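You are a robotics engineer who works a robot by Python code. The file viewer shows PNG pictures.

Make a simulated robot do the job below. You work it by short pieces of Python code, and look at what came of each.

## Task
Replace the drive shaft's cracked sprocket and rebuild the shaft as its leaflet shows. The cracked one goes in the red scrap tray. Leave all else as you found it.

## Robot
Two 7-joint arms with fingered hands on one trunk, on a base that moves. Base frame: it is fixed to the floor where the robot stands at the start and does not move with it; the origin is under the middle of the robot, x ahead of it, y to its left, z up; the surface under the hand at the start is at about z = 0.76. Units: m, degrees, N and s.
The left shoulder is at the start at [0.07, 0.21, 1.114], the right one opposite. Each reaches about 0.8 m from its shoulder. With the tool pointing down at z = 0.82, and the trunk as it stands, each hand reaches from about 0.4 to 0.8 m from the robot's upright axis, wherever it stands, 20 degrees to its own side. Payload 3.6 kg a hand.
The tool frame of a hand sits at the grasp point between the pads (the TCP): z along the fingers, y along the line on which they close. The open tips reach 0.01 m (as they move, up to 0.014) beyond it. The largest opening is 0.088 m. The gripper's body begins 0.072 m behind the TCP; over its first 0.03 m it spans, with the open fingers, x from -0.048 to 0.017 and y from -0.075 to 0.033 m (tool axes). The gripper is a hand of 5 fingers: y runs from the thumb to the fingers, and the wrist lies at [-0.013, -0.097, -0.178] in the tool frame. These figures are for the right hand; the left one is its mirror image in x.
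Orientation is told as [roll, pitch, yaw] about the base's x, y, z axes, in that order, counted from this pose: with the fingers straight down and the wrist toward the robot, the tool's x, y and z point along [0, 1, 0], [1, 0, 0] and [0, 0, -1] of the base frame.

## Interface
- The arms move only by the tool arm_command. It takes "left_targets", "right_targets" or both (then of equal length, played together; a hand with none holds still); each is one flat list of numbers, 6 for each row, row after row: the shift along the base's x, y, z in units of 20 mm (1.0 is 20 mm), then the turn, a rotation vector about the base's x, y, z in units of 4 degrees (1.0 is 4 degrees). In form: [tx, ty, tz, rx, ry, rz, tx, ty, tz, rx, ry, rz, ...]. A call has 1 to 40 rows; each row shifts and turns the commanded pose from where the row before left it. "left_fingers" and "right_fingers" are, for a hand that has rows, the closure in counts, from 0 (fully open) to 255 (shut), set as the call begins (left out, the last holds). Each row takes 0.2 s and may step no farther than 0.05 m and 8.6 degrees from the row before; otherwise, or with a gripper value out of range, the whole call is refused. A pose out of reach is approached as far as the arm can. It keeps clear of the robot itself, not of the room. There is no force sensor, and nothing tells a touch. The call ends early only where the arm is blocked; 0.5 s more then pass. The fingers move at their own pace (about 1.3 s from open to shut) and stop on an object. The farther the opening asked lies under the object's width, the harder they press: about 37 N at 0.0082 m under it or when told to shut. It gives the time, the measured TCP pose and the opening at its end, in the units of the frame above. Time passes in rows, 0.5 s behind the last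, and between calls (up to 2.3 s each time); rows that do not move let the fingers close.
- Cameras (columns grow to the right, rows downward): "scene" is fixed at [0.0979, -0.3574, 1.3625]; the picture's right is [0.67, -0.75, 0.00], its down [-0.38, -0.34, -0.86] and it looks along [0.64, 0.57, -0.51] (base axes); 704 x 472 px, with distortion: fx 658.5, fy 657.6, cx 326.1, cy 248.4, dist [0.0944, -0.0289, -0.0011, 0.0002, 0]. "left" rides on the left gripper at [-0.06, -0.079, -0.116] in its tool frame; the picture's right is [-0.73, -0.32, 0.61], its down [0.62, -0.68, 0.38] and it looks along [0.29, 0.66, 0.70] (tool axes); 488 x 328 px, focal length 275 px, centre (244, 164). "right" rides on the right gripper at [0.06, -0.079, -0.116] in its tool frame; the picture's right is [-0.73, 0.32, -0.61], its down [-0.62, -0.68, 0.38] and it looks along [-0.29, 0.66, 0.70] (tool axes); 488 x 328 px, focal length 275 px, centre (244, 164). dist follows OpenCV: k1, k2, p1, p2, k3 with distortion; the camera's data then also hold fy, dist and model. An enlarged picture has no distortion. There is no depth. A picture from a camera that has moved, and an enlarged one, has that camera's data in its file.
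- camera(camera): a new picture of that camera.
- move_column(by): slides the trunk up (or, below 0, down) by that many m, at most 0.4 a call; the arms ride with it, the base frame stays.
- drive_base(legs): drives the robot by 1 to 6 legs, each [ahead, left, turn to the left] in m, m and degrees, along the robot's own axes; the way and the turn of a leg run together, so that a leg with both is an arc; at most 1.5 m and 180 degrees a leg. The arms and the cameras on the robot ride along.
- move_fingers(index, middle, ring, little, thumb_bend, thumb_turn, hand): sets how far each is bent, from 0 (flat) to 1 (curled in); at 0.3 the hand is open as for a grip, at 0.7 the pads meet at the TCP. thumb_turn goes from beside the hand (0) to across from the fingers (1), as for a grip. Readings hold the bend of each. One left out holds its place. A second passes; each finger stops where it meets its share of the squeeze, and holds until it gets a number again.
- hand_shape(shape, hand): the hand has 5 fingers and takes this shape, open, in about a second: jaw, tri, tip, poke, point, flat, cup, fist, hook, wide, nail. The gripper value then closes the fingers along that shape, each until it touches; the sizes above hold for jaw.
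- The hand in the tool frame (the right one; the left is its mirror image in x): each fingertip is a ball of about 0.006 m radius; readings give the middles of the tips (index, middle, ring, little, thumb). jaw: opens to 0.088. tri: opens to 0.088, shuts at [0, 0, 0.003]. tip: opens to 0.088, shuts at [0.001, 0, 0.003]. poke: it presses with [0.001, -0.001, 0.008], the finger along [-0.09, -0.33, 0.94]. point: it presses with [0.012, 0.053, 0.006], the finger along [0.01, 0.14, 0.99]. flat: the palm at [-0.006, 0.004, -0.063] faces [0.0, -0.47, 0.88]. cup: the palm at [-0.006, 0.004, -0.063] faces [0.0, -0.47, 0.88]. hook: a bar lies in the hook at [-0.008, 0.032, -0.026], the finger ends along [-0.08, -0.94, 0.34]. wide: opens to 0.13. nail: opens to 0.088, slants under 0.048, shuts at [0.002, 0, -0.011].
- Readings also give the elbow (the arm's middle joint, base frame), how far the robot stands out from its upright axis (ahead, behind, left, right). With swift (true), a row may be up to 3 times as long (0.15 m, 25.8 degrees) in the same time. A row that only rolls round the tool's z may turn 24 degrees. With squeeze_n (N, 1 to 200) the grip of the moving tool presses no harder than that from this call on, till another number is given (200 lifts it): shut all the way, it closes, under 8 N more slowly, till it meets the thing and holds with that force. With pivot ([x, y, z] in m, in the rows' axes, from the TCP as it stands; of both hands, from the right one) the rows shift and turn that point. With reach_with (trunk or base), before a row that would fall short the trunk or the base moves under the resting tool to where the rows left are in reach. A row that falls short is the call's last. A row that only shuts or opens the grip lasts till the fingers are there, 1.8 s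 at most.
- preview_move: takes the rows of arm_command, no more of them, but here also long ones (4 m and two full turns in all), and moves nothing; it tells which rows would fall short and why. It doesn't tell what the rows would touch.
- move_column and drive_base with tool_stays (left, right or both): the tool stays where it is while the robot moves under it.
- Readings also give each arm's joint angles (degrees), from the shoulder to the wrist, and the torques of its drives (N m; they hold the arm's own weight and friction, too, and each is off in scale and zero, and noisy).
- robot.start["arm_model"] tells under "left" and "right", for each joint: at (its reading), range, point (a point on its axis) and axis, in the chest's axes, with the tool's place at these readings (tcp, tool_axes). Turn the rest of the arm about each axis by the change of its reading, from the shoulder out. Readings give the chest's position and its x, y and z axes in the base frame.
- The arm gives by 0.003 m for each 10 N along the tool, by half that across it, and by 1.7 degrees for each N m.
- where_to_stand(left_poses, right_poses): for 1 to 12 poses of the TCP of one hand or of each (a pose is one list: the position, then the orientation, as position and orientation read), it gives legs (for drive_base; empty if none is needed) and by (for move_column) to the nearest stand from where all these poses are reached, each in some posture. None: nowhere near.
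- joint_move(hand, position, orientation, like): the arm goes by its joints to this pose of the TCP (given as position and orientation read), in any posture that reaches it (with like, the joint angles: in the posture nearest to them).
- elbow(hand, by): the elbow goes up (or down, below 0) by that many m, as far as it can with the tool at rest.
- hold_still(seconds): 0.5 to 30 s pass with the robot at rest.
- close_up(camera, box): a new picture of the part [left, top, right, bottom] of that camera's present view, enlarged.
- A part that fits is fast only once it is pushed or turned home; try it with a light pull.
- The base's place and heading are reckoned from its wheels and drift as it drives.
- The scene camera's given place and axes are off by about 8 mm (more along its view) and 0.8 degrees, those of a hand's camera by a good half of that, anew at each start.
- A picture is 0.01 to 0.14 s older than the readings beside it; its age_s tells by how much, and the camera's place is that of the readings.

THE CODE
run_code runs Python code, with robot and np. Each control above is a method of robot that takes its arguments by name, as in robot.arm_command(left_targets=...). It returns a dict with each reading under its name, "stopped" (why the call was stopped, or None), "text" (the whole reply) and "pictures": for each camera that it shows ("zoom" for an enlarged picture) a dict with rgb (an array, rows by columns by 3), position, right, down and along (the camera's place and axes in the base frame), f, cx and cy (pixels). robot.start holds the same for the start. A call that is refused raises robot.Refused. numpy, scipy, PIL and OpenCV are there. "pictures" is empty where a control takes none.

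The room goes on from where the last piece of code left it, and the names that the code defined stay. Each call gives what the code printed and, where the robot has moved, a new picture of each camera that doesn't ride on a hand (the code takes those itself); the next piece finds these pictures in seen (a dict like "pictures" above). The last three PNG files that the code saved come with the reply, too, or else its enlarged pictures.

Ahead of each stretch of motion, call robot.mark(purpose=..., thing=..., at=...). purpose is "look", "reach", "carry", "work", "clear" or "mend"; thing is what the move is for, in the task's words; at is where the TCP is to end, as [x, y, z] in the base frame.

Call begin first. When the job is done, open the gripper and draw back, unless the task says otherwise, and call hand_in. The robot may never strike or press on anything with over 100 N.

Request:
begin()

```text
The code runs in /workdir/runs/start0.
t: 0.0
left_position: [0.4648, 0.3278, 1.022]
left_orientation: [0.0, 0.1, 0.0]
left_opening: 0.0879
left_shape: jaw
left_bend: [0.3, 0.3, 0.3, 0.3, 0.3, 0.97]
left_fingertips: [[-0.0047, 0.0494, 0.0019], [0.0098, 0.0495, 0.0032], [0.0226, 0.0497, -0.0006], [0.0359, 0.0483, -0.0158], [-0.0004, -0.0499, 0.0014]]
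left_joint angles: [67.8, 80.2, -48.2, 123.8, 73.3, -80.7, 41.5]
left_joint torques: [7.23, 3.67, 5.71, 0.42, -0.33, 0.41, -0.05]
left_elbow: [0.1433, 0.5062, 1.1053]
right_position: [0.5585, -0.1088, 1.0858]
right_orientation: [0.0, 0.1, 0.0]
right_opening: 0.0879
right_shape: jaw
right_bend: [0.3, 0.3, 0.3, 0.3, 0.3, 0.97]
right_fingertips: [[0.0051, 0.0488, 0.0027], [-0.0086, 0.0497, 0.0034], [-0.0221, 0.0493, -0.0001], [-0.0357, 0.0485, -0.0163], [0.0001, -0.0495, 0.0014]]
right_joint angles: [114.0, 37.0, -93.5, 101.1, -102.6, 80.9, -114.5]
right_joint torques: [11.88, -0.87, 6.91, -1.69, -0.48, -0.13, 0.03]
right_elbow: [0.309, -0.3727, 1.2185]
trunk travel left (down, up): [-0.65, 0.29]
robot x, y, heading: [-0.0027, 0.0014, 0.1]
stands out: [0.621, 0.267, 0.58, 0.435]
chest position: [0.0018, 0.0005, 1.1137]
chest axes: [[1.0, 0.0, -0.0025], [0.0, 1.0, -0.0008], [0.0025, 0.0008, 1.0]]
at 0 s; pictures: scene
```

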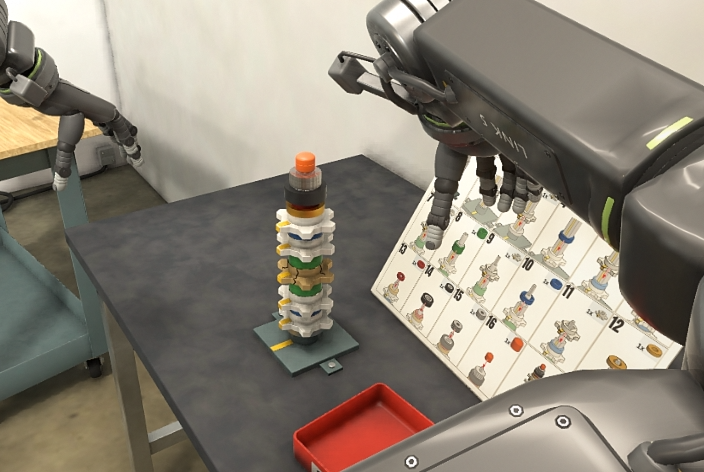

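```python
from PIL import Image
import json
def save(p,name,scale=1):
    im=Image.fromarray(np.asarray(p['rgb']).astype(np.uint8))
    if scale!=1: im=im.resize((int(im.width*scale),int(im.height*scale)),Image.LANCZOS)
    im.save(name)
print({k:(v if k not in('pictures','text') else '') for k,v in robot.start.items()})
for c in ['left','right']:
    r=robot.camera(camera=c)
    p=r['pictures'][c]
    print({k:v for k,v in p.items() if k!='rgb'})
    save(p,c+'.png',2)
r=robot.close_up(camera='scene',box=[230,130,390,390])
print({k:v for k,v in r['pictures']['zoom'].items() if k!='rgb'}, r['pictures']['zoom']['rgb'].shape)
save(r['pictures']['zoom'],'z.png')
```

```text
{'stopped': None, 'text': '', 't': 0.0, 'left_position': [0.4648, 0.3278, 1.022], 'left_orientation': [0.0, 0.1, 0.0], 'left_opening': 0.0879, 'left_shape': 'jaw', 'left_bend': [0.3, 0.3, 0.3, 0.3, 0.3, 0.97], 'left_fingertips': [[-0.0047, 0.0494, 0.0019], [0.0098, 0.0495, 0.0032], [0.0226, 0.0497, -0.0006], [0.0359, 0.0483, -0.0158], [-0.0004, -0.0499, 0.0014]], 'left_joint angles': [67.8, 80.2, -48.2, 123.8, 73.3, -80.7, 41.5], 'left_joint torques': [7.23, 3.67, 5.71, 0.42, -0.33, 0.41, -0.05], 'left_elbow': [0.1433, 0.5062, 1.1053], 'right_position': [0.5585, -0.1088, 1.0858], 'right_orientation': [0.0, 0.1, 0.0], 'right_opening': 0.0879, 'right_shape': 'jaw', 'right_bend': [0.3, 0.3, 0.3, 0.3, 0.3, 0.97], 'right_fingertips': [[0.0051, 0.0488, 0.0027], [-0.0086, 0.0497, 0.0034], [-0.0221, 0.0493, -0.0001], [-0.0357, 0.0485, -0.0163], [0.0001, -0.0495, 0.0014]], 'right_joint angles': [114.0, 37.0, -93.5, 101.1, -102.6, 80.9, -114.5], 'right_joint torques': [11.88, -0.87, 6.91, -1.69, -0.48, -0.13, 0.03], 'right_elbow': [0.309, -0.3727, 1.2185], 'trunk travel left (down, up)': [-0.65, 0.29], 'robot x,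 y, heading': [-0.0027, 0.0014, 0.1], 'stands out': [0.621, 0.267, 0.58, 0.435], 'chest position': [0.0018, 0.0005, 1.1137], 'chest axes': [[1.0, 0.0, -0.0025], [0.0, 1.0, -0.0008], [0.0025, 0.0008, 1.0]], 'pictures': '', 'arm_model': {'left': {'at': [67.79, 80.21, -48.22, 123.79, 73.3, -80.73, 41.45], 'range': [[-66.0, 170.0], [-23.0, 147.0], [-147.0, 147.0], [2.0, 144.0], [-164.0, 164.0], [-81.0, 81.0], [-172.0, 172.0]], 'point': [[0.0672, 0.1415, 0.0004], [0.0672, 0.2094, 0.0005], [0.0817, 0.3001, -0.0053], [0.1426, 0.508, -0.0089], [0.2254, 0.4689, 0.0248], [0.3614, 0.3394, 0.0879], [0.3946, 0.3395, 0.0441]], 'axis': [[0.0, -1.0, -0.0008], [0.3757, -0.0007, 0.9268], [-0.1575, -0.9855, 0.0631], [0.3283, -0.1125, -0.9378], [-0.6864, 0.6537, -0.3187], [-0.5272, -0.7491, -0.4012], [-0.605, -0.0006, 0.7962]], 'slides': [False, False, False, False, False, False, False], 'tcp': [0.459, 0.327, -0.0896], 'tool_axes': [[0.0001, 1.0, 0.0008], [1.0, -0.0001, 0.004], [0.004, 0.0008, -1.0]]}, 'right': {'at': [113.96, 36.96, -93.53, 101.09, -102.57, 80.92, -114.53], 'range': [[-66.0, 170.0], [-23.0, 147.0], [-147.0, 147.0], [2.0, 144.0], [-164.0, 164.0], [-81.0, 81.0], [-172.0, 172.0]], 'point': [[0.0672, -0.1432, 0.0002], [0.0672, -0.2112, 0.0002], [0.1343, -0.2665, 0.0301], [0.3076, -0.3725, 0.1056], [0.371, -0.3015, 0.1275], [0.4545, -0.1236, 0.1519], [0.4877, -0.1236, 0.1081]], 'axis': [[0.0, -1.0, -0.0008], [0.4084, 0.0007, -0.9128], [0.7294, -0.6015, 0.3258], [-0.3738, 0.0484, 0.9262], [0.4219, 0.8982, 0.1233], [-0.7249, 0.4158, -0.5493], [0.6044, 0.0011, -0.7967]], 'slides': [False, False, False, False, False, False, False], 'tcp': [0.5519, -0.1108, -0.0256], 'tool_axes': [[-0.0002, 1.0, 0.0013], [1.0, 0.0001, 0.0032], [0.0032, 0.0013, -1.0]]}}}
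{'position': array([0.3851, 0.2683, 1.1378]), 'right': array([-0.3233, -0.7267, -0.606 ]), 'down': array([-0.6812,  0.6233, -0.384 ]), 'along': array([ 0.6568,  0.2887, -0.6966]), 'f': 274.9, 'cx': 244.0, 'cy': 164.0, 'age_s': 0.044}
{'position': array([ 0.48  , -0.0497,  1.2006]), 'right': array([ 0.3231, -0.7267,  0.6062]), 'down': array([-0.6821, -0.6228, -0.3832]), 'along': array([ 0.6561, -0.2897, -0.6969]), 'f': 274.9, 'cx': 244.0, 'cy': 164.0, 'age_s': 0.031}
{'position': array([ 0.0979, -0.3574,  1.3625]), 'right': array([ 0.6651, -0.7467,  0.    ]), 'down': array([-0.3803, -0.3387, -0.8606]), 'along': array([ 0.6426,  0.5724, -0.5093]), 'f': 1202.0, 'cx': 381.2, 'cy': 215.6, 'age_s': 0.035} (474, 704, 3)
at 0 s; pictures: left.png, right.png, z.png
```

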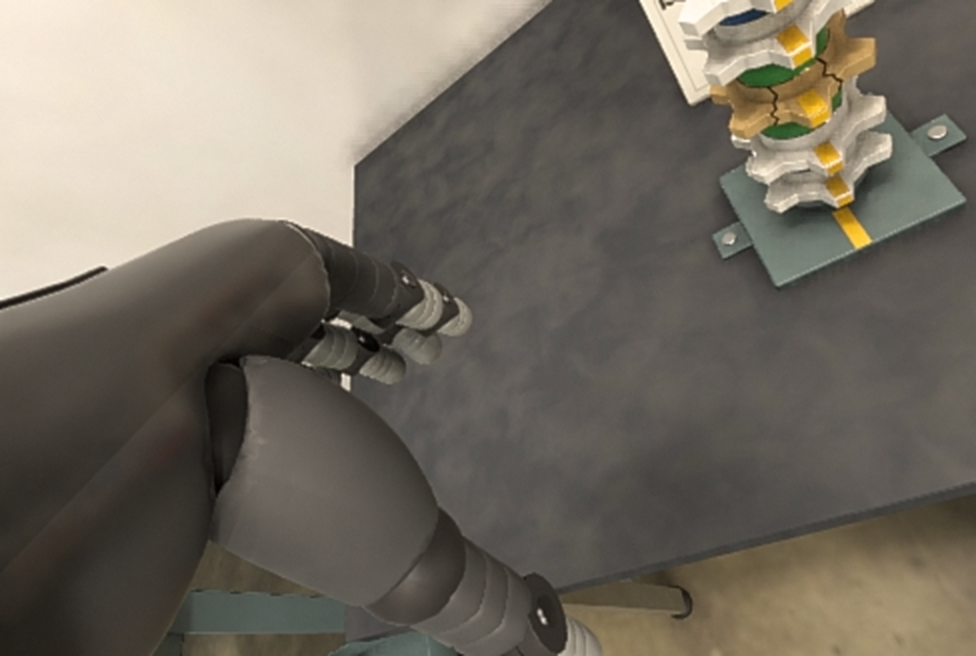

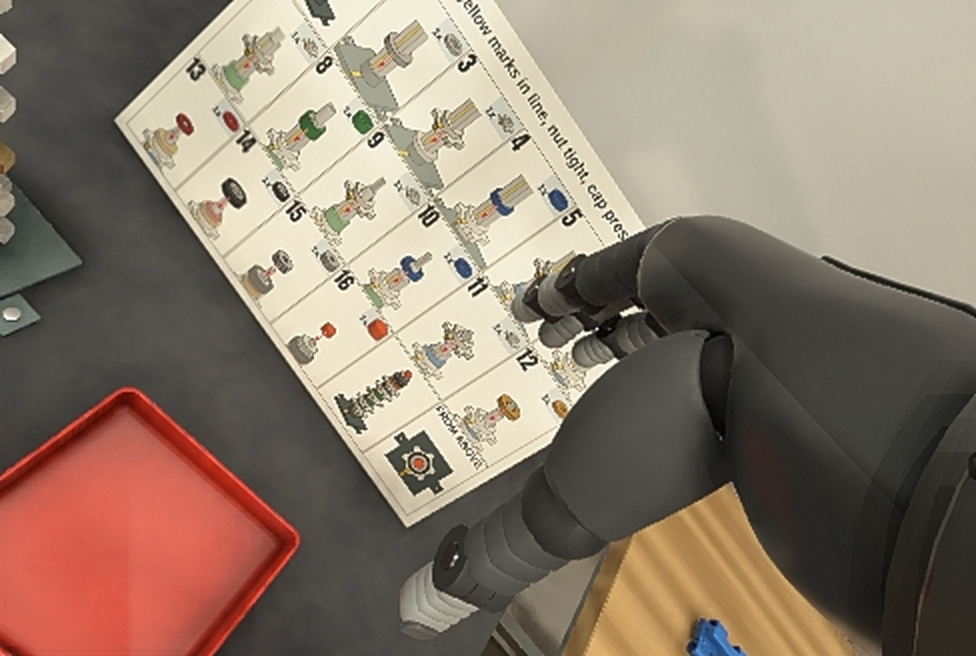

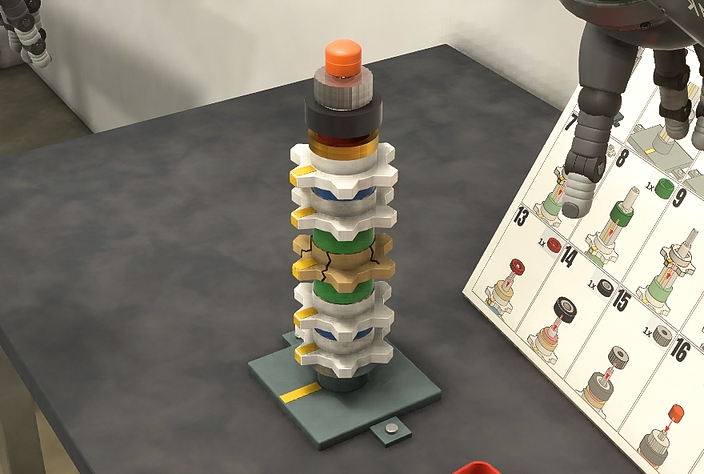

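```python
def zoom(cam,box,name=None,rot=0,scale=1):
    r=robot.close_up(camera=cam,box=box)
    p=r['pictures']['zoom']
    if name:
        im=Image.fromarray(np.asarray(p['rgb']).astype(np.uint8))
        if scale!=1: im=im.resize((int(im.width*scale),int(im.height*scale)),Image.LANCZOS)
        if rot: im=im.rotate(rot,expand=True,resample=Image.BICUBIC)
        im.save(name)
    return p
a=zoom('right',[140,0,300,110],'a.png',55,2)
b=zoom('right',[50,0,210,130],'b.png',55,2)
c=zoom('right',[130,110,310,270],'c.png',55,2)
print(a['rgb'].shape)
```

```text
(328, 488, 3)
at 0 s; pictures: a.png, b.png, c.png
```

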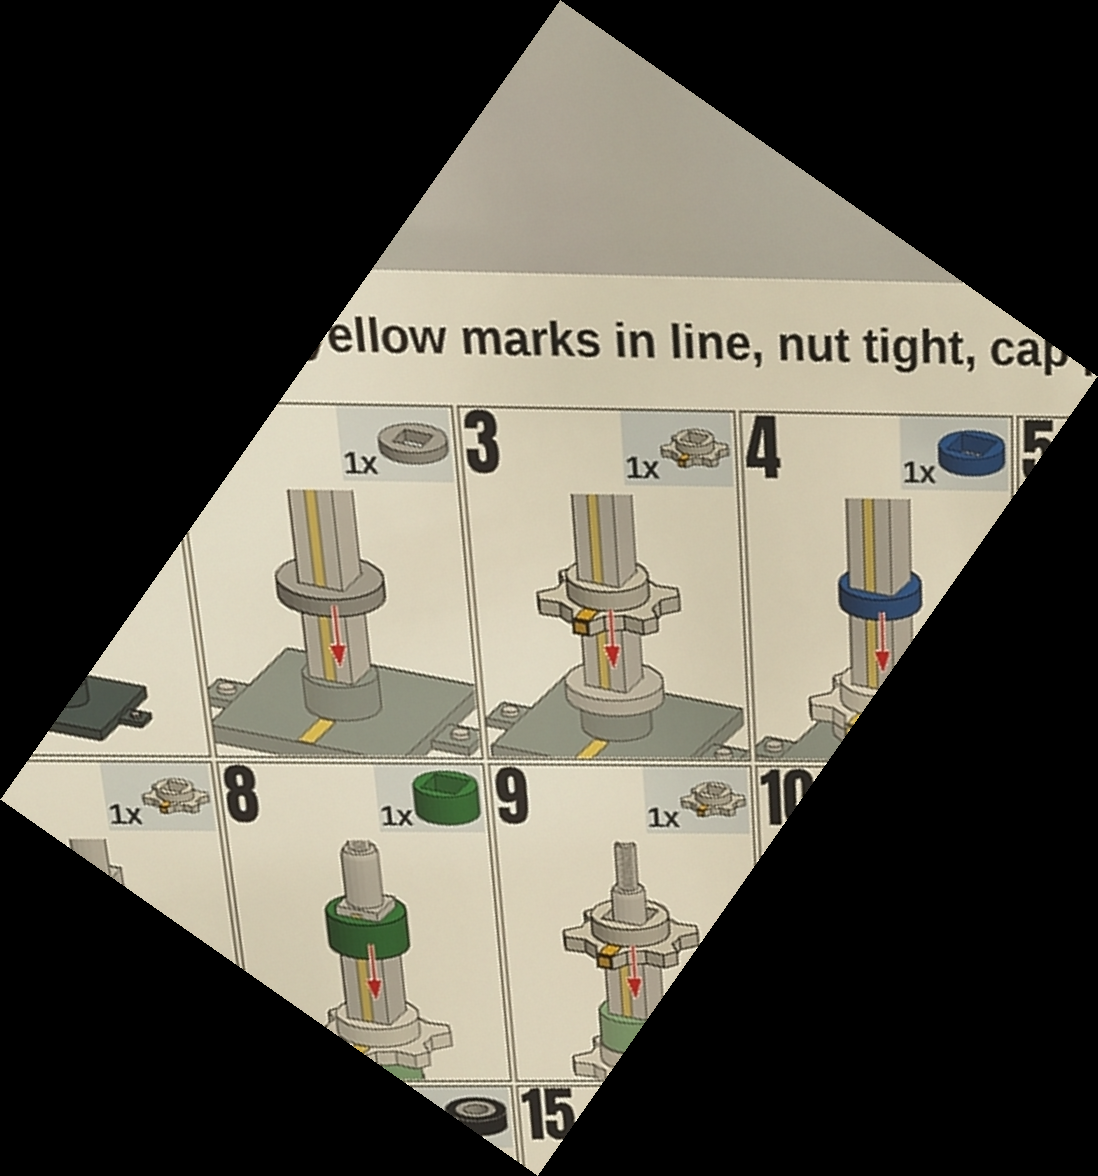

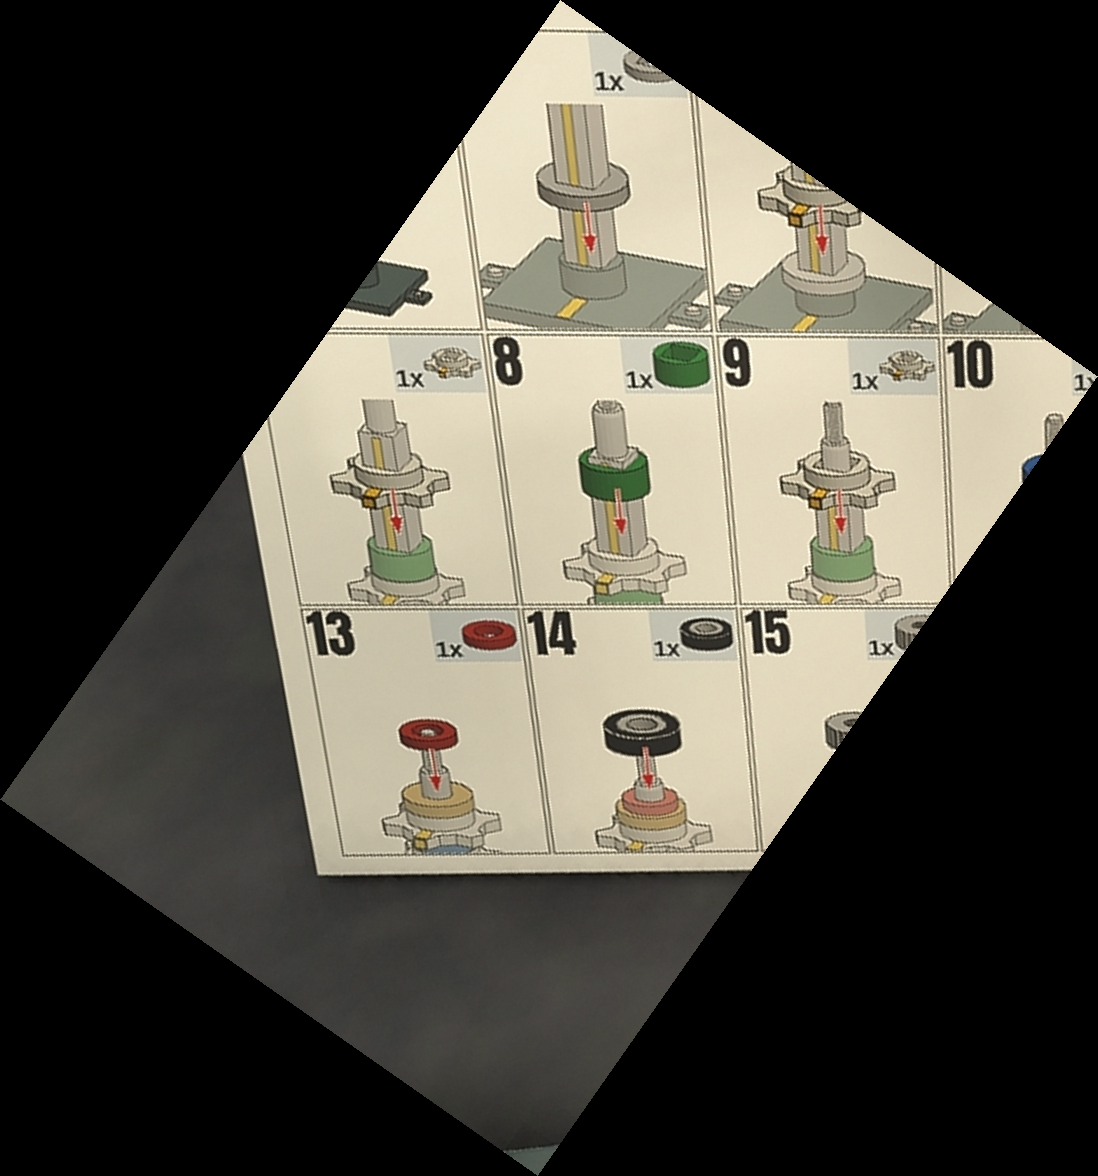

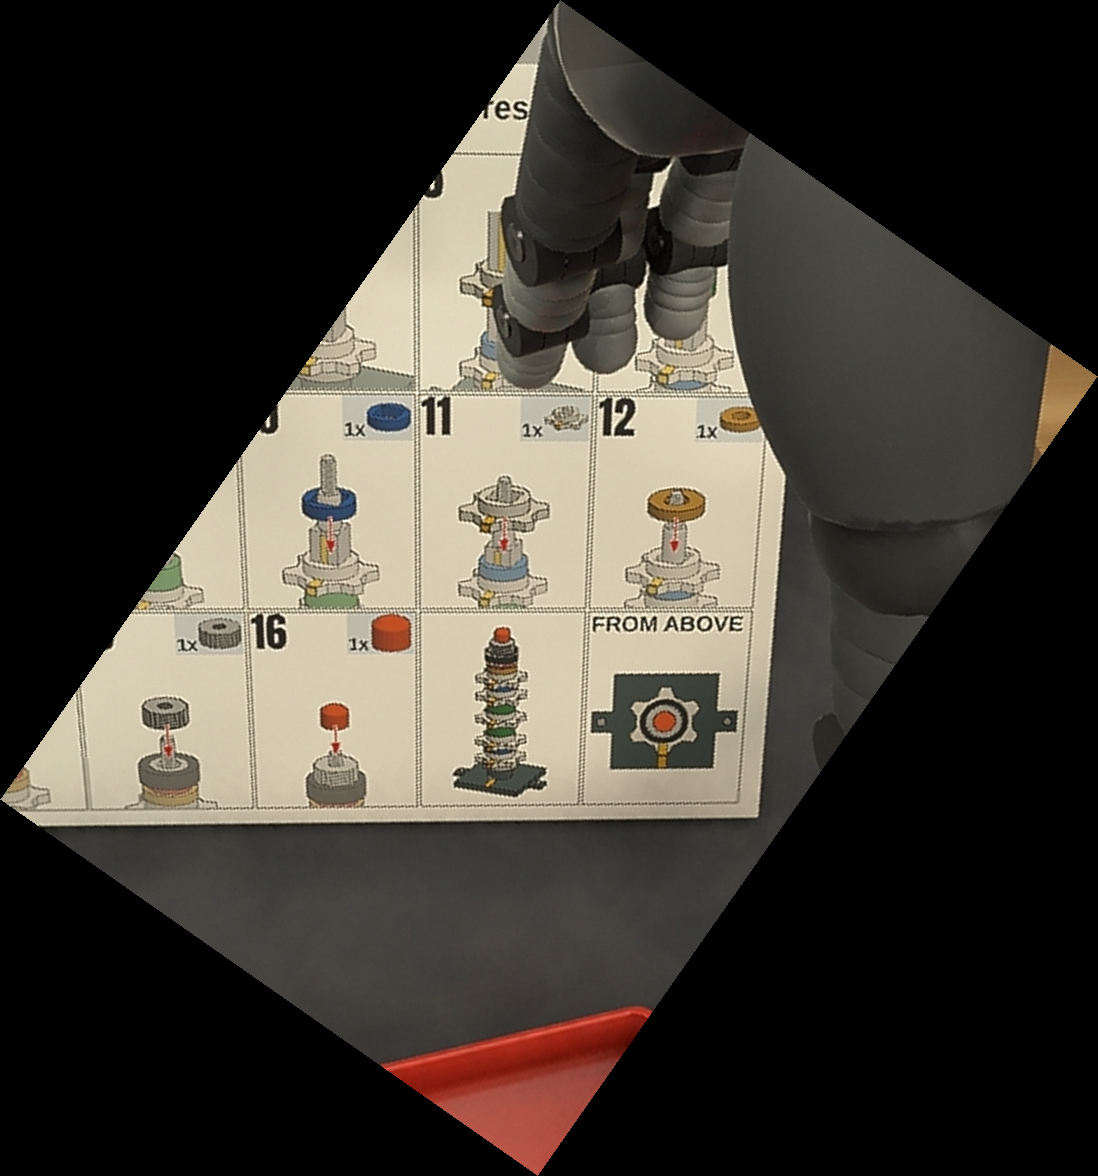

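```python
import cv2
def ray(p,u,v):
    fx=p['f']; fy=p.get('fy',fx)
    if 'dist' in p and p['dist'] is not None:
        K=np.array([[fx,0,p['cx']],[0,fy,p['cy']],[0,0,1.]])
        x,y=cv2.undistortPoints(np.array([[[u,v]]],float),K,np.array(p['dist'],float))[0,0]
    else:
        x=(u-p['cx'])/fx; y=(v-p['cy'])/fy
    d=np.array(p['along'])+x*np.array(p['right'])+y*np.array(p['down'])
    return np.array(p['position'],float),d/np.linalg.norm(d)
def onz(p,u,v,z):
    o,d=ray(p,u,v); return o+d*(z-o[2])/d[2]
def proj(p,X):
    X=np.atleast_2d(np.array(X,float))-np.array(p['position'])
    c=np.stack([X@np.array(p['right']),X@np.array(p['down']),X@np.array(p['along'])],1)
    fx=p['f']; fy=p.get('fy',fx)
    if 'dist' in p and p['dist'] is not None:
        K=np.array([[fx,0,p['cx']],[0,fy,p['cy']],[0,0,1.]])
        return cv2.projectPoints(c,np.zeros(3),np.zeros(3),K,np.array(p['dist'],float))[0][:,0]
    return np.stack([p['cx']+fx*c[:,0]/c[:,2],p['cy']+fy*c[:,1]/c[:,2]],1)
def tri(*rays):
    A=np.zeros((3,3));b=np.zeros(3)
    for o,d in rays:
        M=np.eye(3)-np.outer(d,d);A+=M;b+=M@o
    X=np.linalg.solve(A,b)
    return X,[float(np.linalg.norm(np.cross(X-o,d))) for o,d in rays]
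np.set_printoptions(precision=4,suppress=True)
S0=robot.camera(camera='scene')['pictures']['scene']
L0=robot.camera(camera='left')['pictures']['left']
R0=robot.camera(camera='right')['pictures']['right']
print({k:v for k,v in S0.items() if k!='rgb'})
save(S0,'s.png',2)
for n,(u,v) in dict(corner_near_left=(66,229),corner_far_left=(362,155),edge=(213,470),plateL=(253,330),plateF=(292,376),plateR=(359,345),tray1=(381,384),tray2=(294,432),leaf=(371,290),leaf2=(481,401)).items():
    print(n,onz(S0,u,v,0.76))
print('L', onz(L0,178,83,.76), onz(L0,389,142,.76), onz(L0,483,100,.76), onz(L0,487,242,.76), onz(L0,280,296,.76))
print('R', onz(R0,57,60,.76),onz(R0,203,262,.76),onz(R0,64,195,.79),onz(R0,149,270,.79),onz(R0,40,131,.766))
a=zoom('left',[330,0,488,150],'a.png',0,2)
b=zoom('right',[200,200,488,328],'b.png',0,2)
```

```text
{'position': array([ 0.0979, -0.3574,  1.3625]), 'right': array([ 0.6651, -0.7467,  0.    ]), 'down': array([-0.3803, -0.3387, -0.8606]), 'along': array([ 0.6426,  0.5724, -0.5093]), 'f': 658.5, 'cx': 326.1, 'cy': 248.4, 'fy': 657.6, 'dist': array([ 0.0944, -0.0289, -0.0011,  0.0002,  0.    ]), 'model': 'radial', 'age_s': 0.035}
corner_near_left [0.5885 0.7287 0.76  ]
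corner_far_left [1.2373 0.5443 0.76  ]
edge [0.4029 0.0864 0.76  ]
plateL [0.6084 0.2424 0.76  ]
plateF [0.5746 0.1289 0.76  ]
plateR [0.6857 0.1029 0.76  ]
tray1 [0.6421 0.0297 0.76  ]
tray2 [0.5045 0.0571 0.76  ]
leaf [0.8075 0.1771 0.76  ]
leaf2 [ 0.7028 -0.0844  0.76  ]
L [1.1918 0.5094 0.76  ] [0.5924 0.2129 0.76  ] [0.5631 0.1057 0.76  ] [0.4352 0.2185 0.76  ] [0.4981 0.4622 0.76  ]
R [0.7973 0.1515 0.76  ] [ 0.6539 -0.242   0.76  ] [ 0.6128 -0.0078  0.79  ] [ 0.5896 -0.1583  0.79  ] [0.6767 0.0784 0.766 ]
at 0 s; pictures: s.png, a.png, b.png
```

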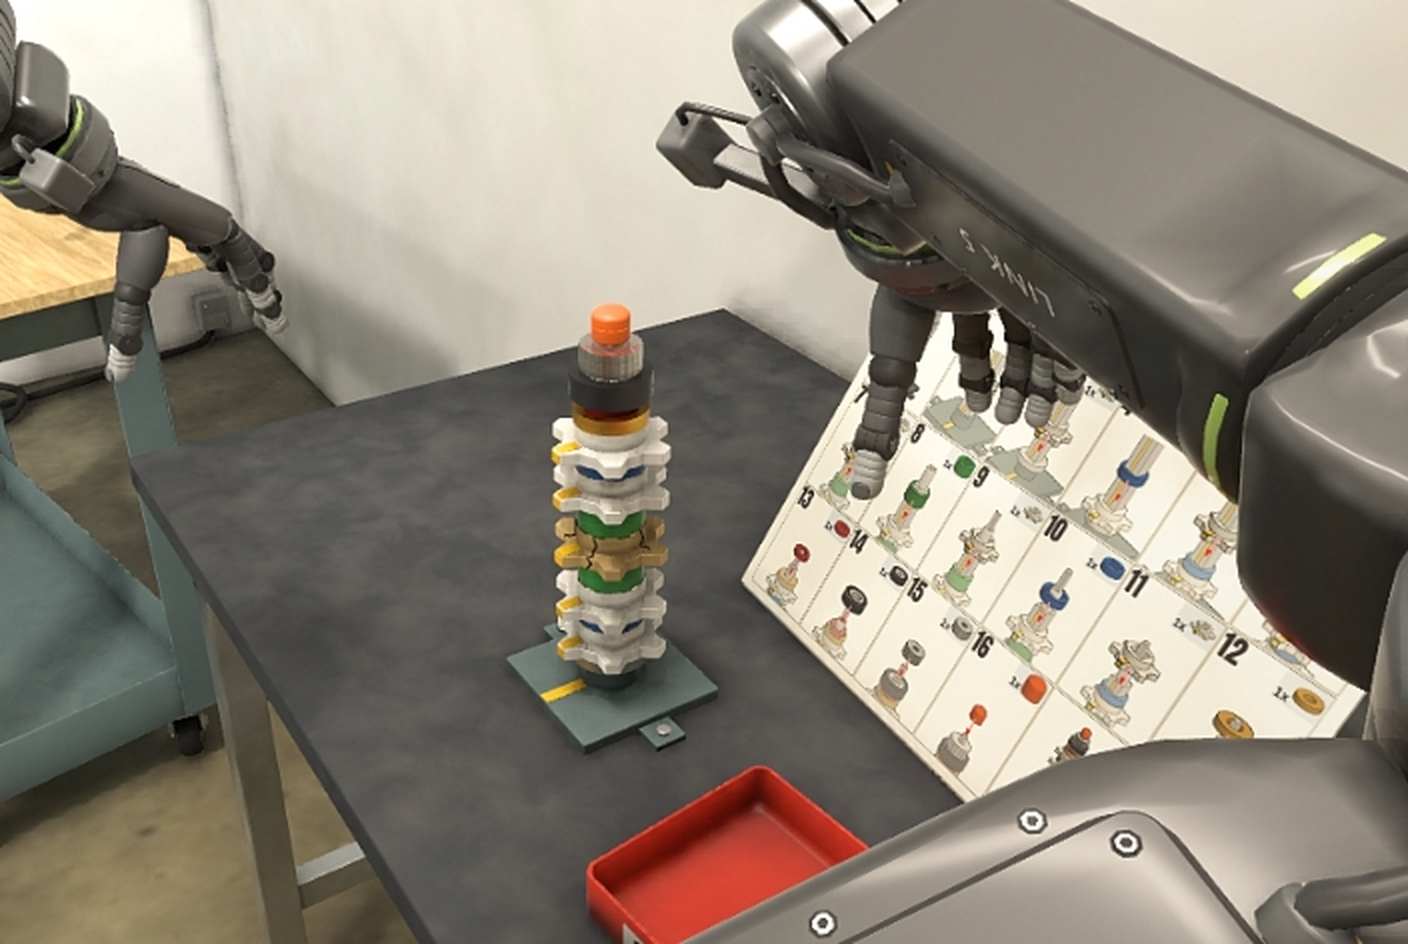

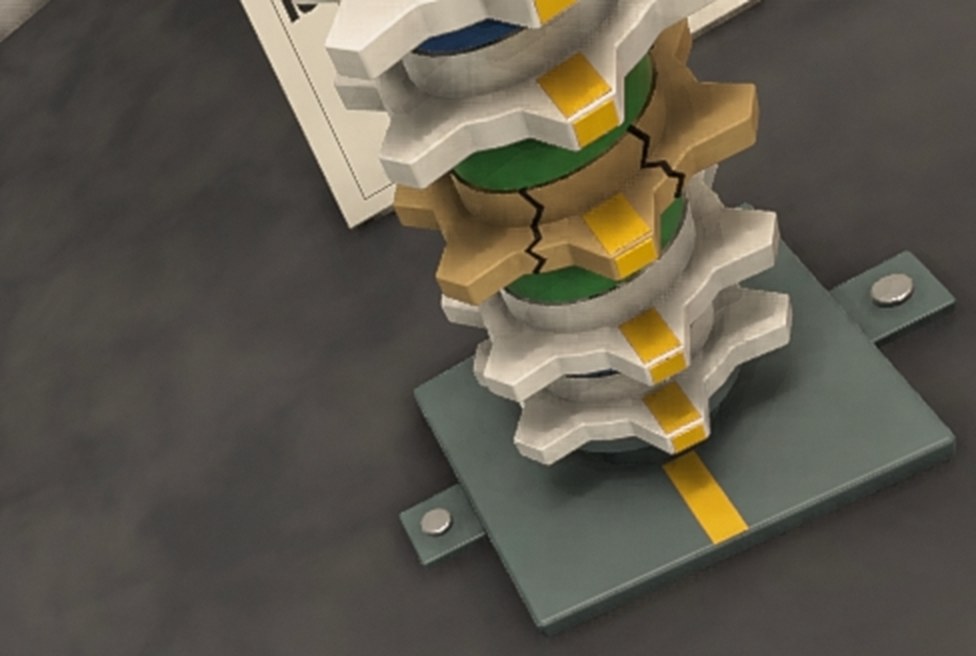

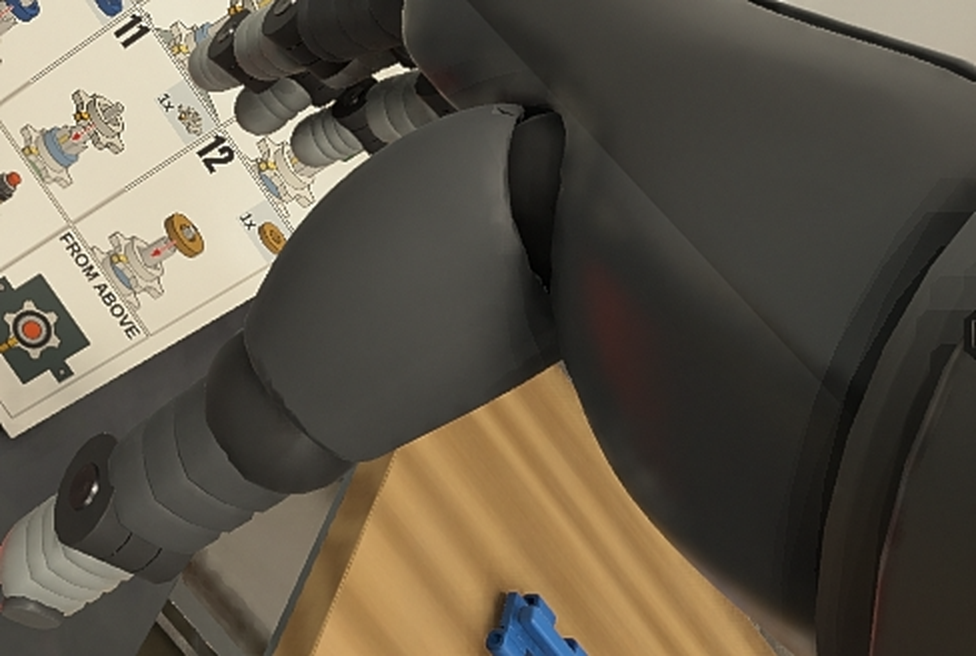

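```python
def ortho(p,z,x0=0.2,x1=1.3,y0=-0.9,y1=0.9,res=0.002):
    xs=np.arange(x1,x0,-res); ys=np.arange(y1,y0,-res)
    X,Y=np.meshgrid(xs,ys,indexing='ij')
    P=np.stack([X.ravel(),Y.ravel(),np.full(X.size,z)],1)
    c=(P-np.array(p['position']))
    dep=c@np.array(p['along'])
    xr=c@np.array(p['right'])/dep; yr=c@np.array(p['down'])/dep
    uv=proj(p,P).astype(np.float32)
    uv[(dep<=0.01)|(np.hypot(xr,yr)>1.3)]=-10
    if 'dist' in p: uv[np.hypot(xr,yr)>0.8]=-10
    im=cv2.remap(np.asarray(p['rgb']).astype(np.uint8),uv[:,0].reshape(X.shape),uv[:,1].reshape(X.shape),cv2.INTER_CUBIC)
    return im
def grid(im,x1,y1,res,step=0.1):
    im=im.copy()
    for x in np.arange(np.floor(x1/step)*step,x1-im.shape[0]*res,-step):
        r=int(round((x1-x)/res)); cv2.line(im,(0,r),(im.shape[1],r),(0,255,255),1); cv2.putText(im,'%.2f'%x,(2,r-2),0,0.4,(0,255,255))
    for y in np.arange(np.floor(y1/step)*step,y1-im.shape[1]*res,-step):
        c=int(round((y1-y)/res)); cv2.line(im,(c,0),(c,im.shape[0]),(0,255,255),1); cv2.putText(im,'%.2f'%y,(c+2,12),0,0.4,(0,255,255))
    return im
ims=[grid(ortho(p,0.76),1.3,0.9,0.002) for p in (S0,L0,R0)]
Image.fromarray(np.vstack(ims)).save('o.png')
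print(tri(ray(S0,253,329),ray(L0,389,141)))
print(tri(ray(S0,292,372),ray(L0,482,98)))
print(tri(ray(S0,331.5,364.5),ray(L0,468.5,66),ray(R0,6,157)))
print(tri(ray(S0,371,290),ray(L0,346,52),ray(R0,57,60)))
print(tri(ray(S0,381,384),ray(R0,64,195)))
print(tri(ray(S0,359,345),ray(R0,40,131)))
```

```text
(array([0.5819, 0.2152, 0.7882]), [0.003365777119412561, 0.00336577711941272])
(array([0.5571, 0.1138, 0.7847]), [0.002793238087292291, 0.00279323808729237])
(array([0.612 , 0.0834, 0.7745]), [0.008003649854393802, 0.006991595837764302, 0.010362558267260584])
(array([0.7834, 0.1532, 0.7739]), [0.008732979470153971, 0.007603111972233352, 0.008940006144207636])
(array([ 0.6023, -0.0057,  0.8093]), [0.005863657568809124, 0.005863657568809016])
(array([0.6615, 0.076 , 0.7896]), [0.0063537642863307825, 0.006353764286330788])
at 0 s; pictures: o.png
```

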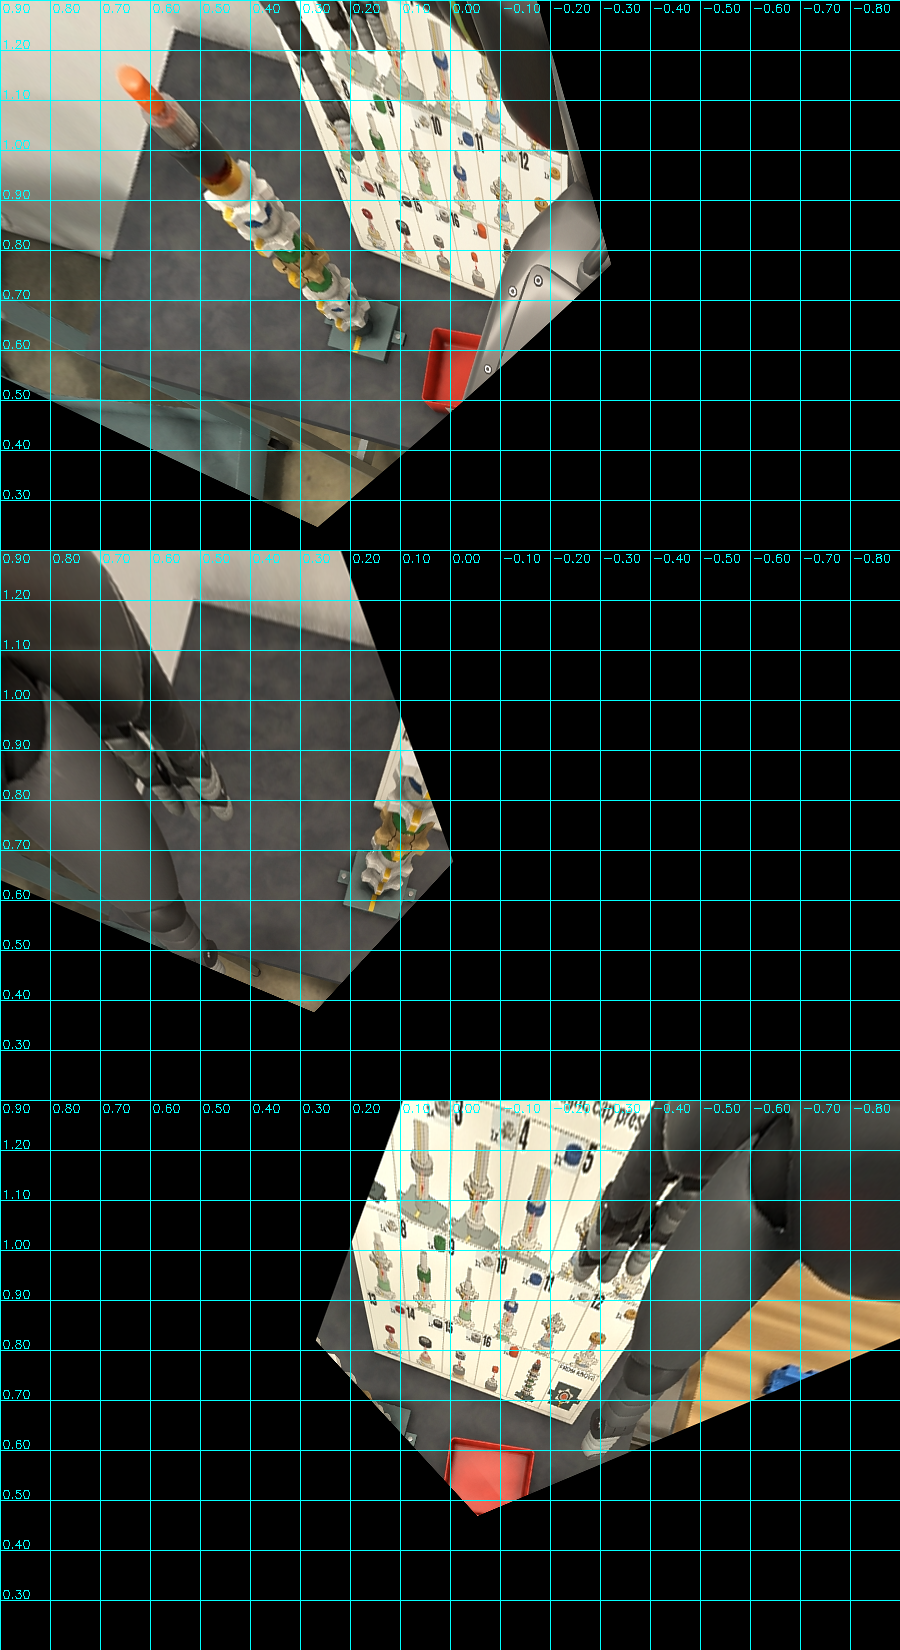

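```python
Z1=zoom('scene',[255,145,355,245],'a.png',0,2)
Z2=zoom('scene',[255,215,355,315],'b.png',0,2)
Z3=zoom('scene',[245,285,365,385],'c.png',0,2)
for z in (Z1,Z2,Z3): print(z['f'],z['cx'],z['cy'],z['rgb'].shape)
```

```text
3122.6 451.7 489.5 (474, 704, 3)
3117.4 451.6 158.1 (474, 704, 3)
3127.9 451.9 -174.1 (474, 704, 3)
at 0 s; pictures: a.png, b.png, c.png
```

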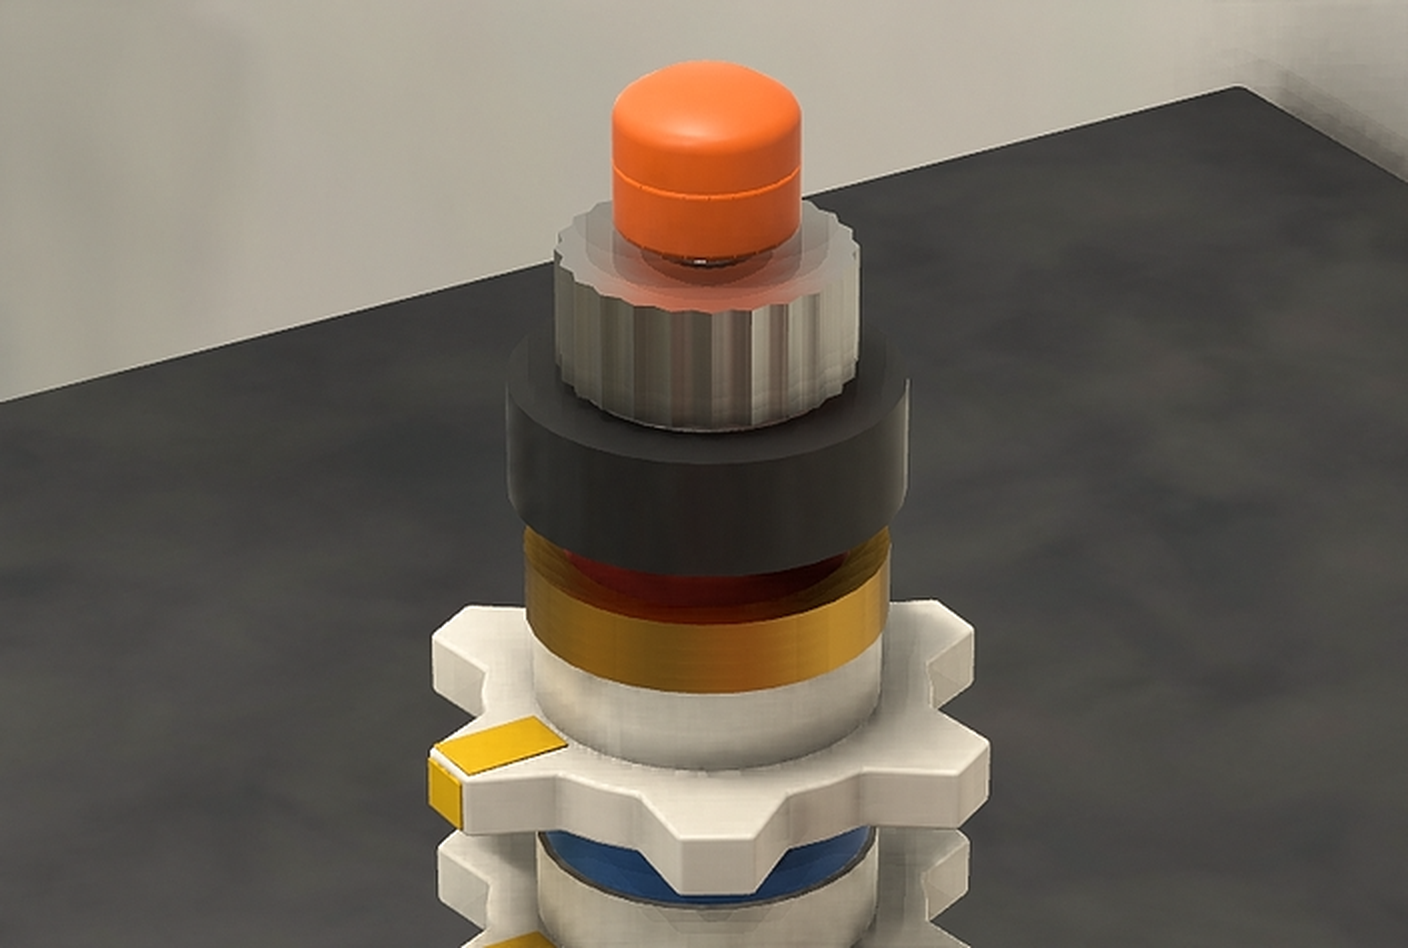

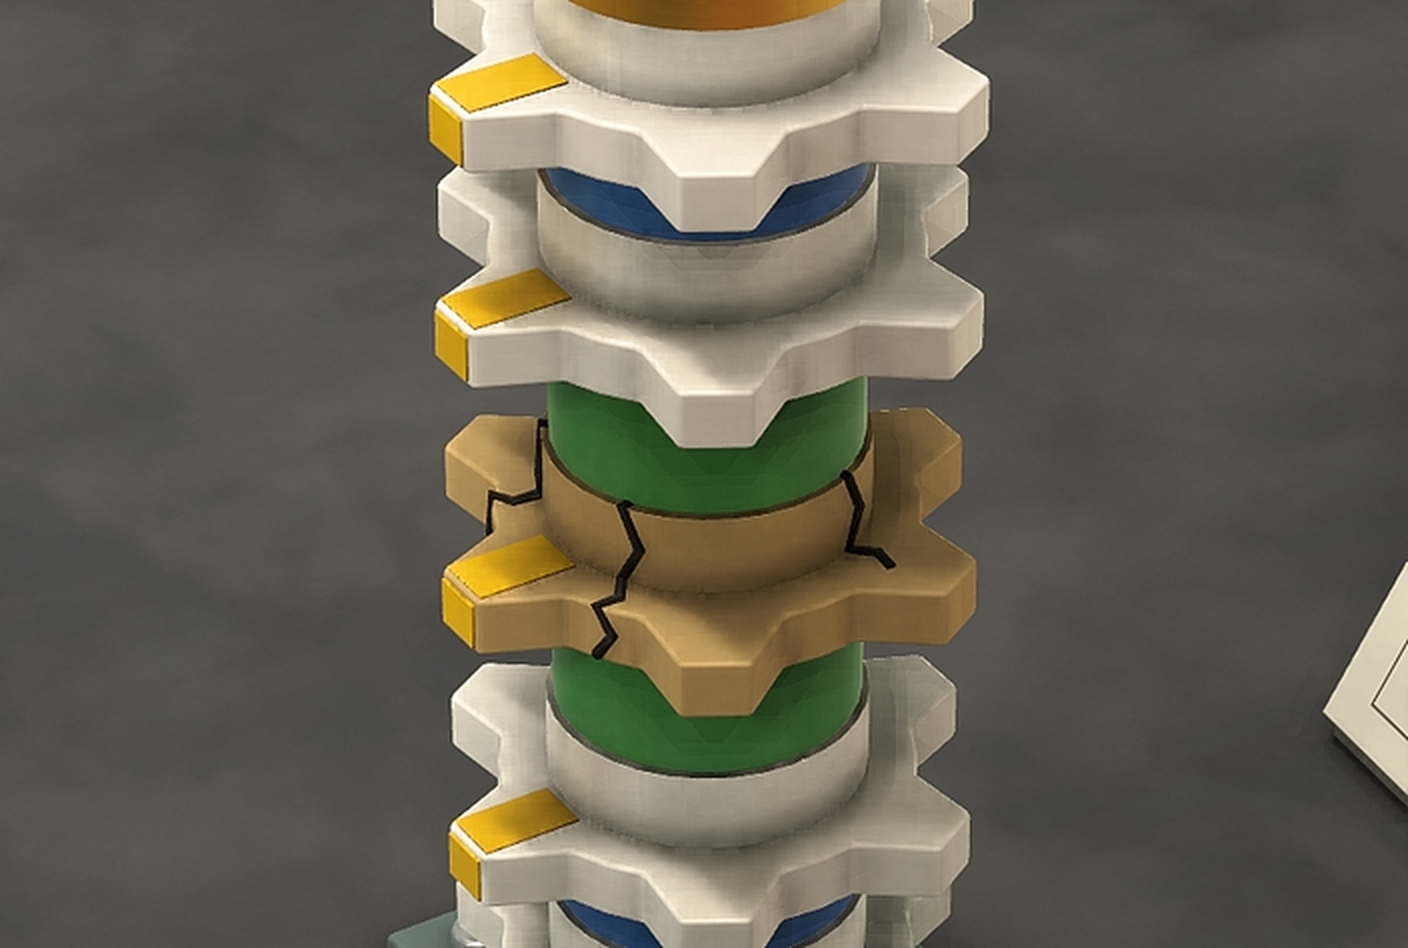

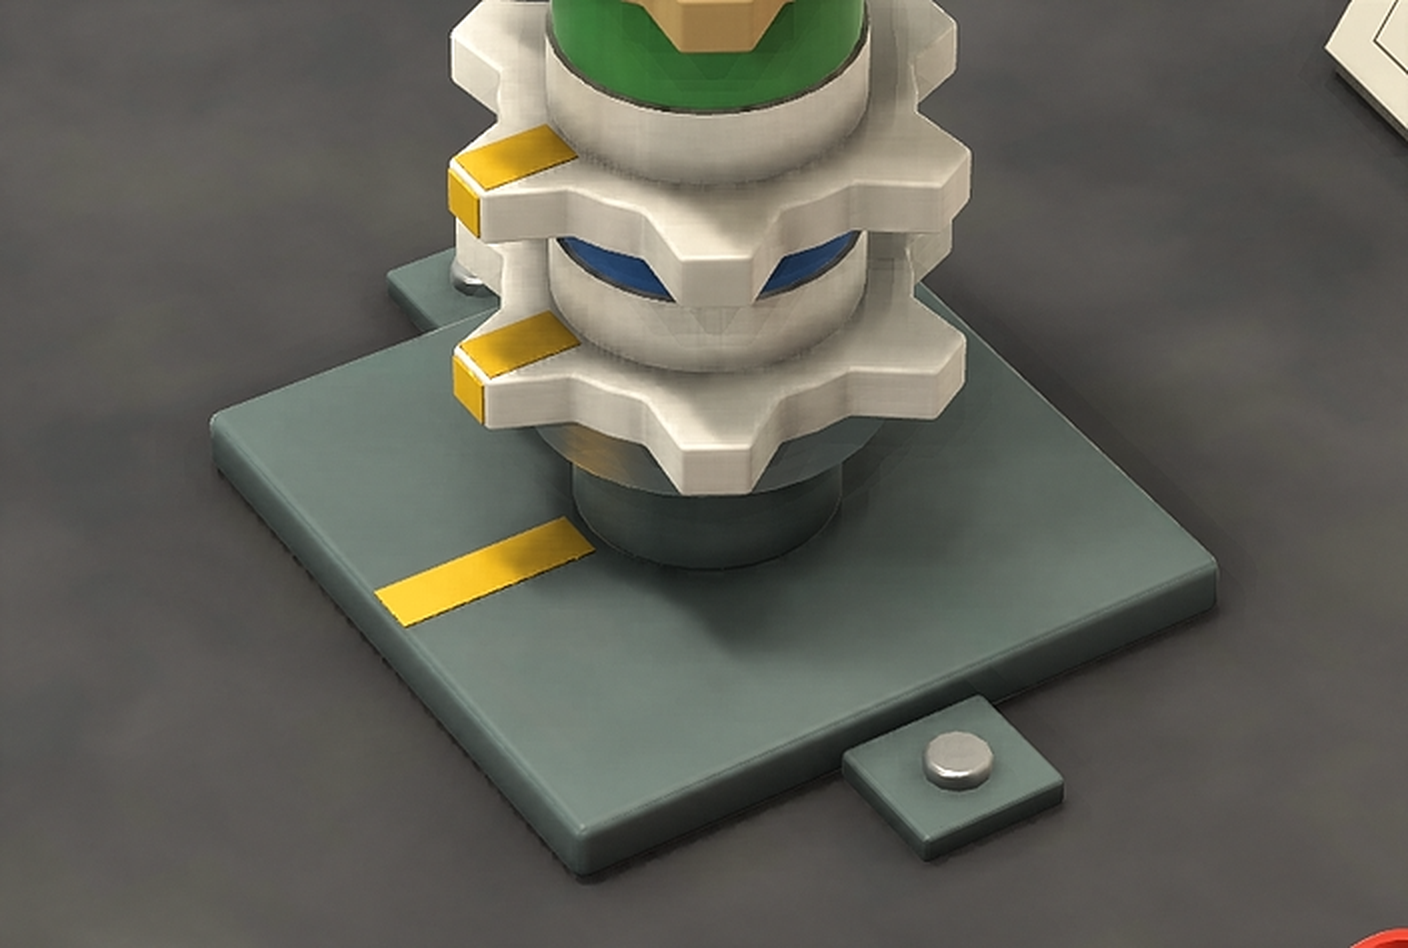

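```python
def zray(p,u,v,s=2): return ray(p,u/s,v/s)
# plate corners (top) from scene
for z in (0.768,0.775,0.785):
    A=onz(Z3,213/2,418/2,z);B=onz(Z3,583/2,833/2,z);C=onz(Z3,1216/2,560/2,z)
    print(z,A,B,C,np.linalg.norm(A-B),np.linalg.norm(B-C),(A+C)/2,np.degrees(np.arctan2(*(C-B)[1::-1])),np.degrees(np.arctan2(*(A-B)[1::-1]))-90)
ctr=(onz(Z3,213/2,418/2,0.775)+onz(Z3,1216/2,560/2,0.775))/2
cam=np.array(S0['position']); D=np.linalg.norm((ctr-cam)[:2]); print(D)
def zfront(p,v,r,u=708):
    o,d=zray(p,u,v); h=np.hypot(d[0],d[1]); return o[2]+d[2]/h*(D-r)
def dia(p,u0,u1,v):
    _,a=zray(p,u0,v);_,b=zray(p,u1,v)
    an=abs(np.arctan2(a[1],a[0])-np.arctan2(b[1],b[0])); return 2*D*np.sin(an/2)
for n,p,u0,u1,vm,vt,vb in [('cap',Z1,612,802,170,140,261),('nut',Z1,555,860,300,312,431),('bearing',Z1,506,909,440,464,576),('red',Z1,560,853,540,576,610),('brass',Z1,525,891,580,624,693),('hub11',Z1,532,883,660,693,770),('hub9',Z2,537,878,220,244,322),('green',Z2,548,868,410,400,514),('hub7',Z2,542,874,470,519,592),('hub5',Z2,546,871,720,778,848)]:
    dd=dia(p,u0,u1,vm); print(n,'dia %.4f top %.4f bot %.4f'%(dd,zfront(p,vt,dd/2),zfront(p,vb,dd/2)))
for n,vt,vb in [('s11',177,232),('s9',395,447),('s7',665,716),('s5',922,None)]:
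    print(n,zfront(Z2,vt,0.039),vb and zfront(Z2,vb,0.039))
print('cap top',zfront(Z1,62,0.0), 'sprocket span',dia(Z2,430,990,110))
```

```text
0.768 [0.6033 0.2358 0.768 ] [0.5728 0.1264 0.768 ] [0.6796 0.0981 0.768 ] 0.11354168920040383 0.11045301442488148 [0.6414 0.167  0.768 ] -14.85493650388186 -15.563871138625757
0.775 [0.5973 0.2288 0.775 ] [0.5672 0.1207 0.775 ] [0.6727 0.0928 0.775 ] 0.11220478116944867 0.1091524743054968 [0.635  0.1608 0.775 ] -14.854936503881836 -15.563871138625728
0.785 [0.5888 0.2188 0.785 ] [0.5593 0.1126 0.785 ] [0.663  0.0851 0.785 ] 0.1102949125537985 0.10729455984923307 [0.6259 0.152  0.785 ] -14.85493650388188 -15.563871138625728
0.7463567330710755
cap dia 0.0245 top 1.0516 bot 1.0349
nut dia 0.0397 top 1.0313 bot 1.0146
bearing dia 0.0531 top 1.0131 bot 0.9972
red dia 0.0390 top 0.9936 bot 0.9886
brass dia 0.0489 top 0.9891 bot 0.9790
hub11 dia 0.0472 top 0.9785 bot 0.9670
hub9 dia 0.0469 top 0.9462 bot 0.9341
green dia 0.0448 top 0.9211 bot 0.9028
hub7 dia 0.0468 top 0.9026 bot 0.8906
hub5 dia 0.0469 top 0.8594 bot 0.8474
s11 0.9651754656324081 0.9569337946043078
s9 0.9320000413467723 0.9238816044657494
s7 0.8889459746390065 0.8805564067982462
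s5 0.8457935676706935 None
cap top 1.0571076761101854 sprocket span 0.07620519753539942
at 0 s; pictures: none, as the robot has not moved
```

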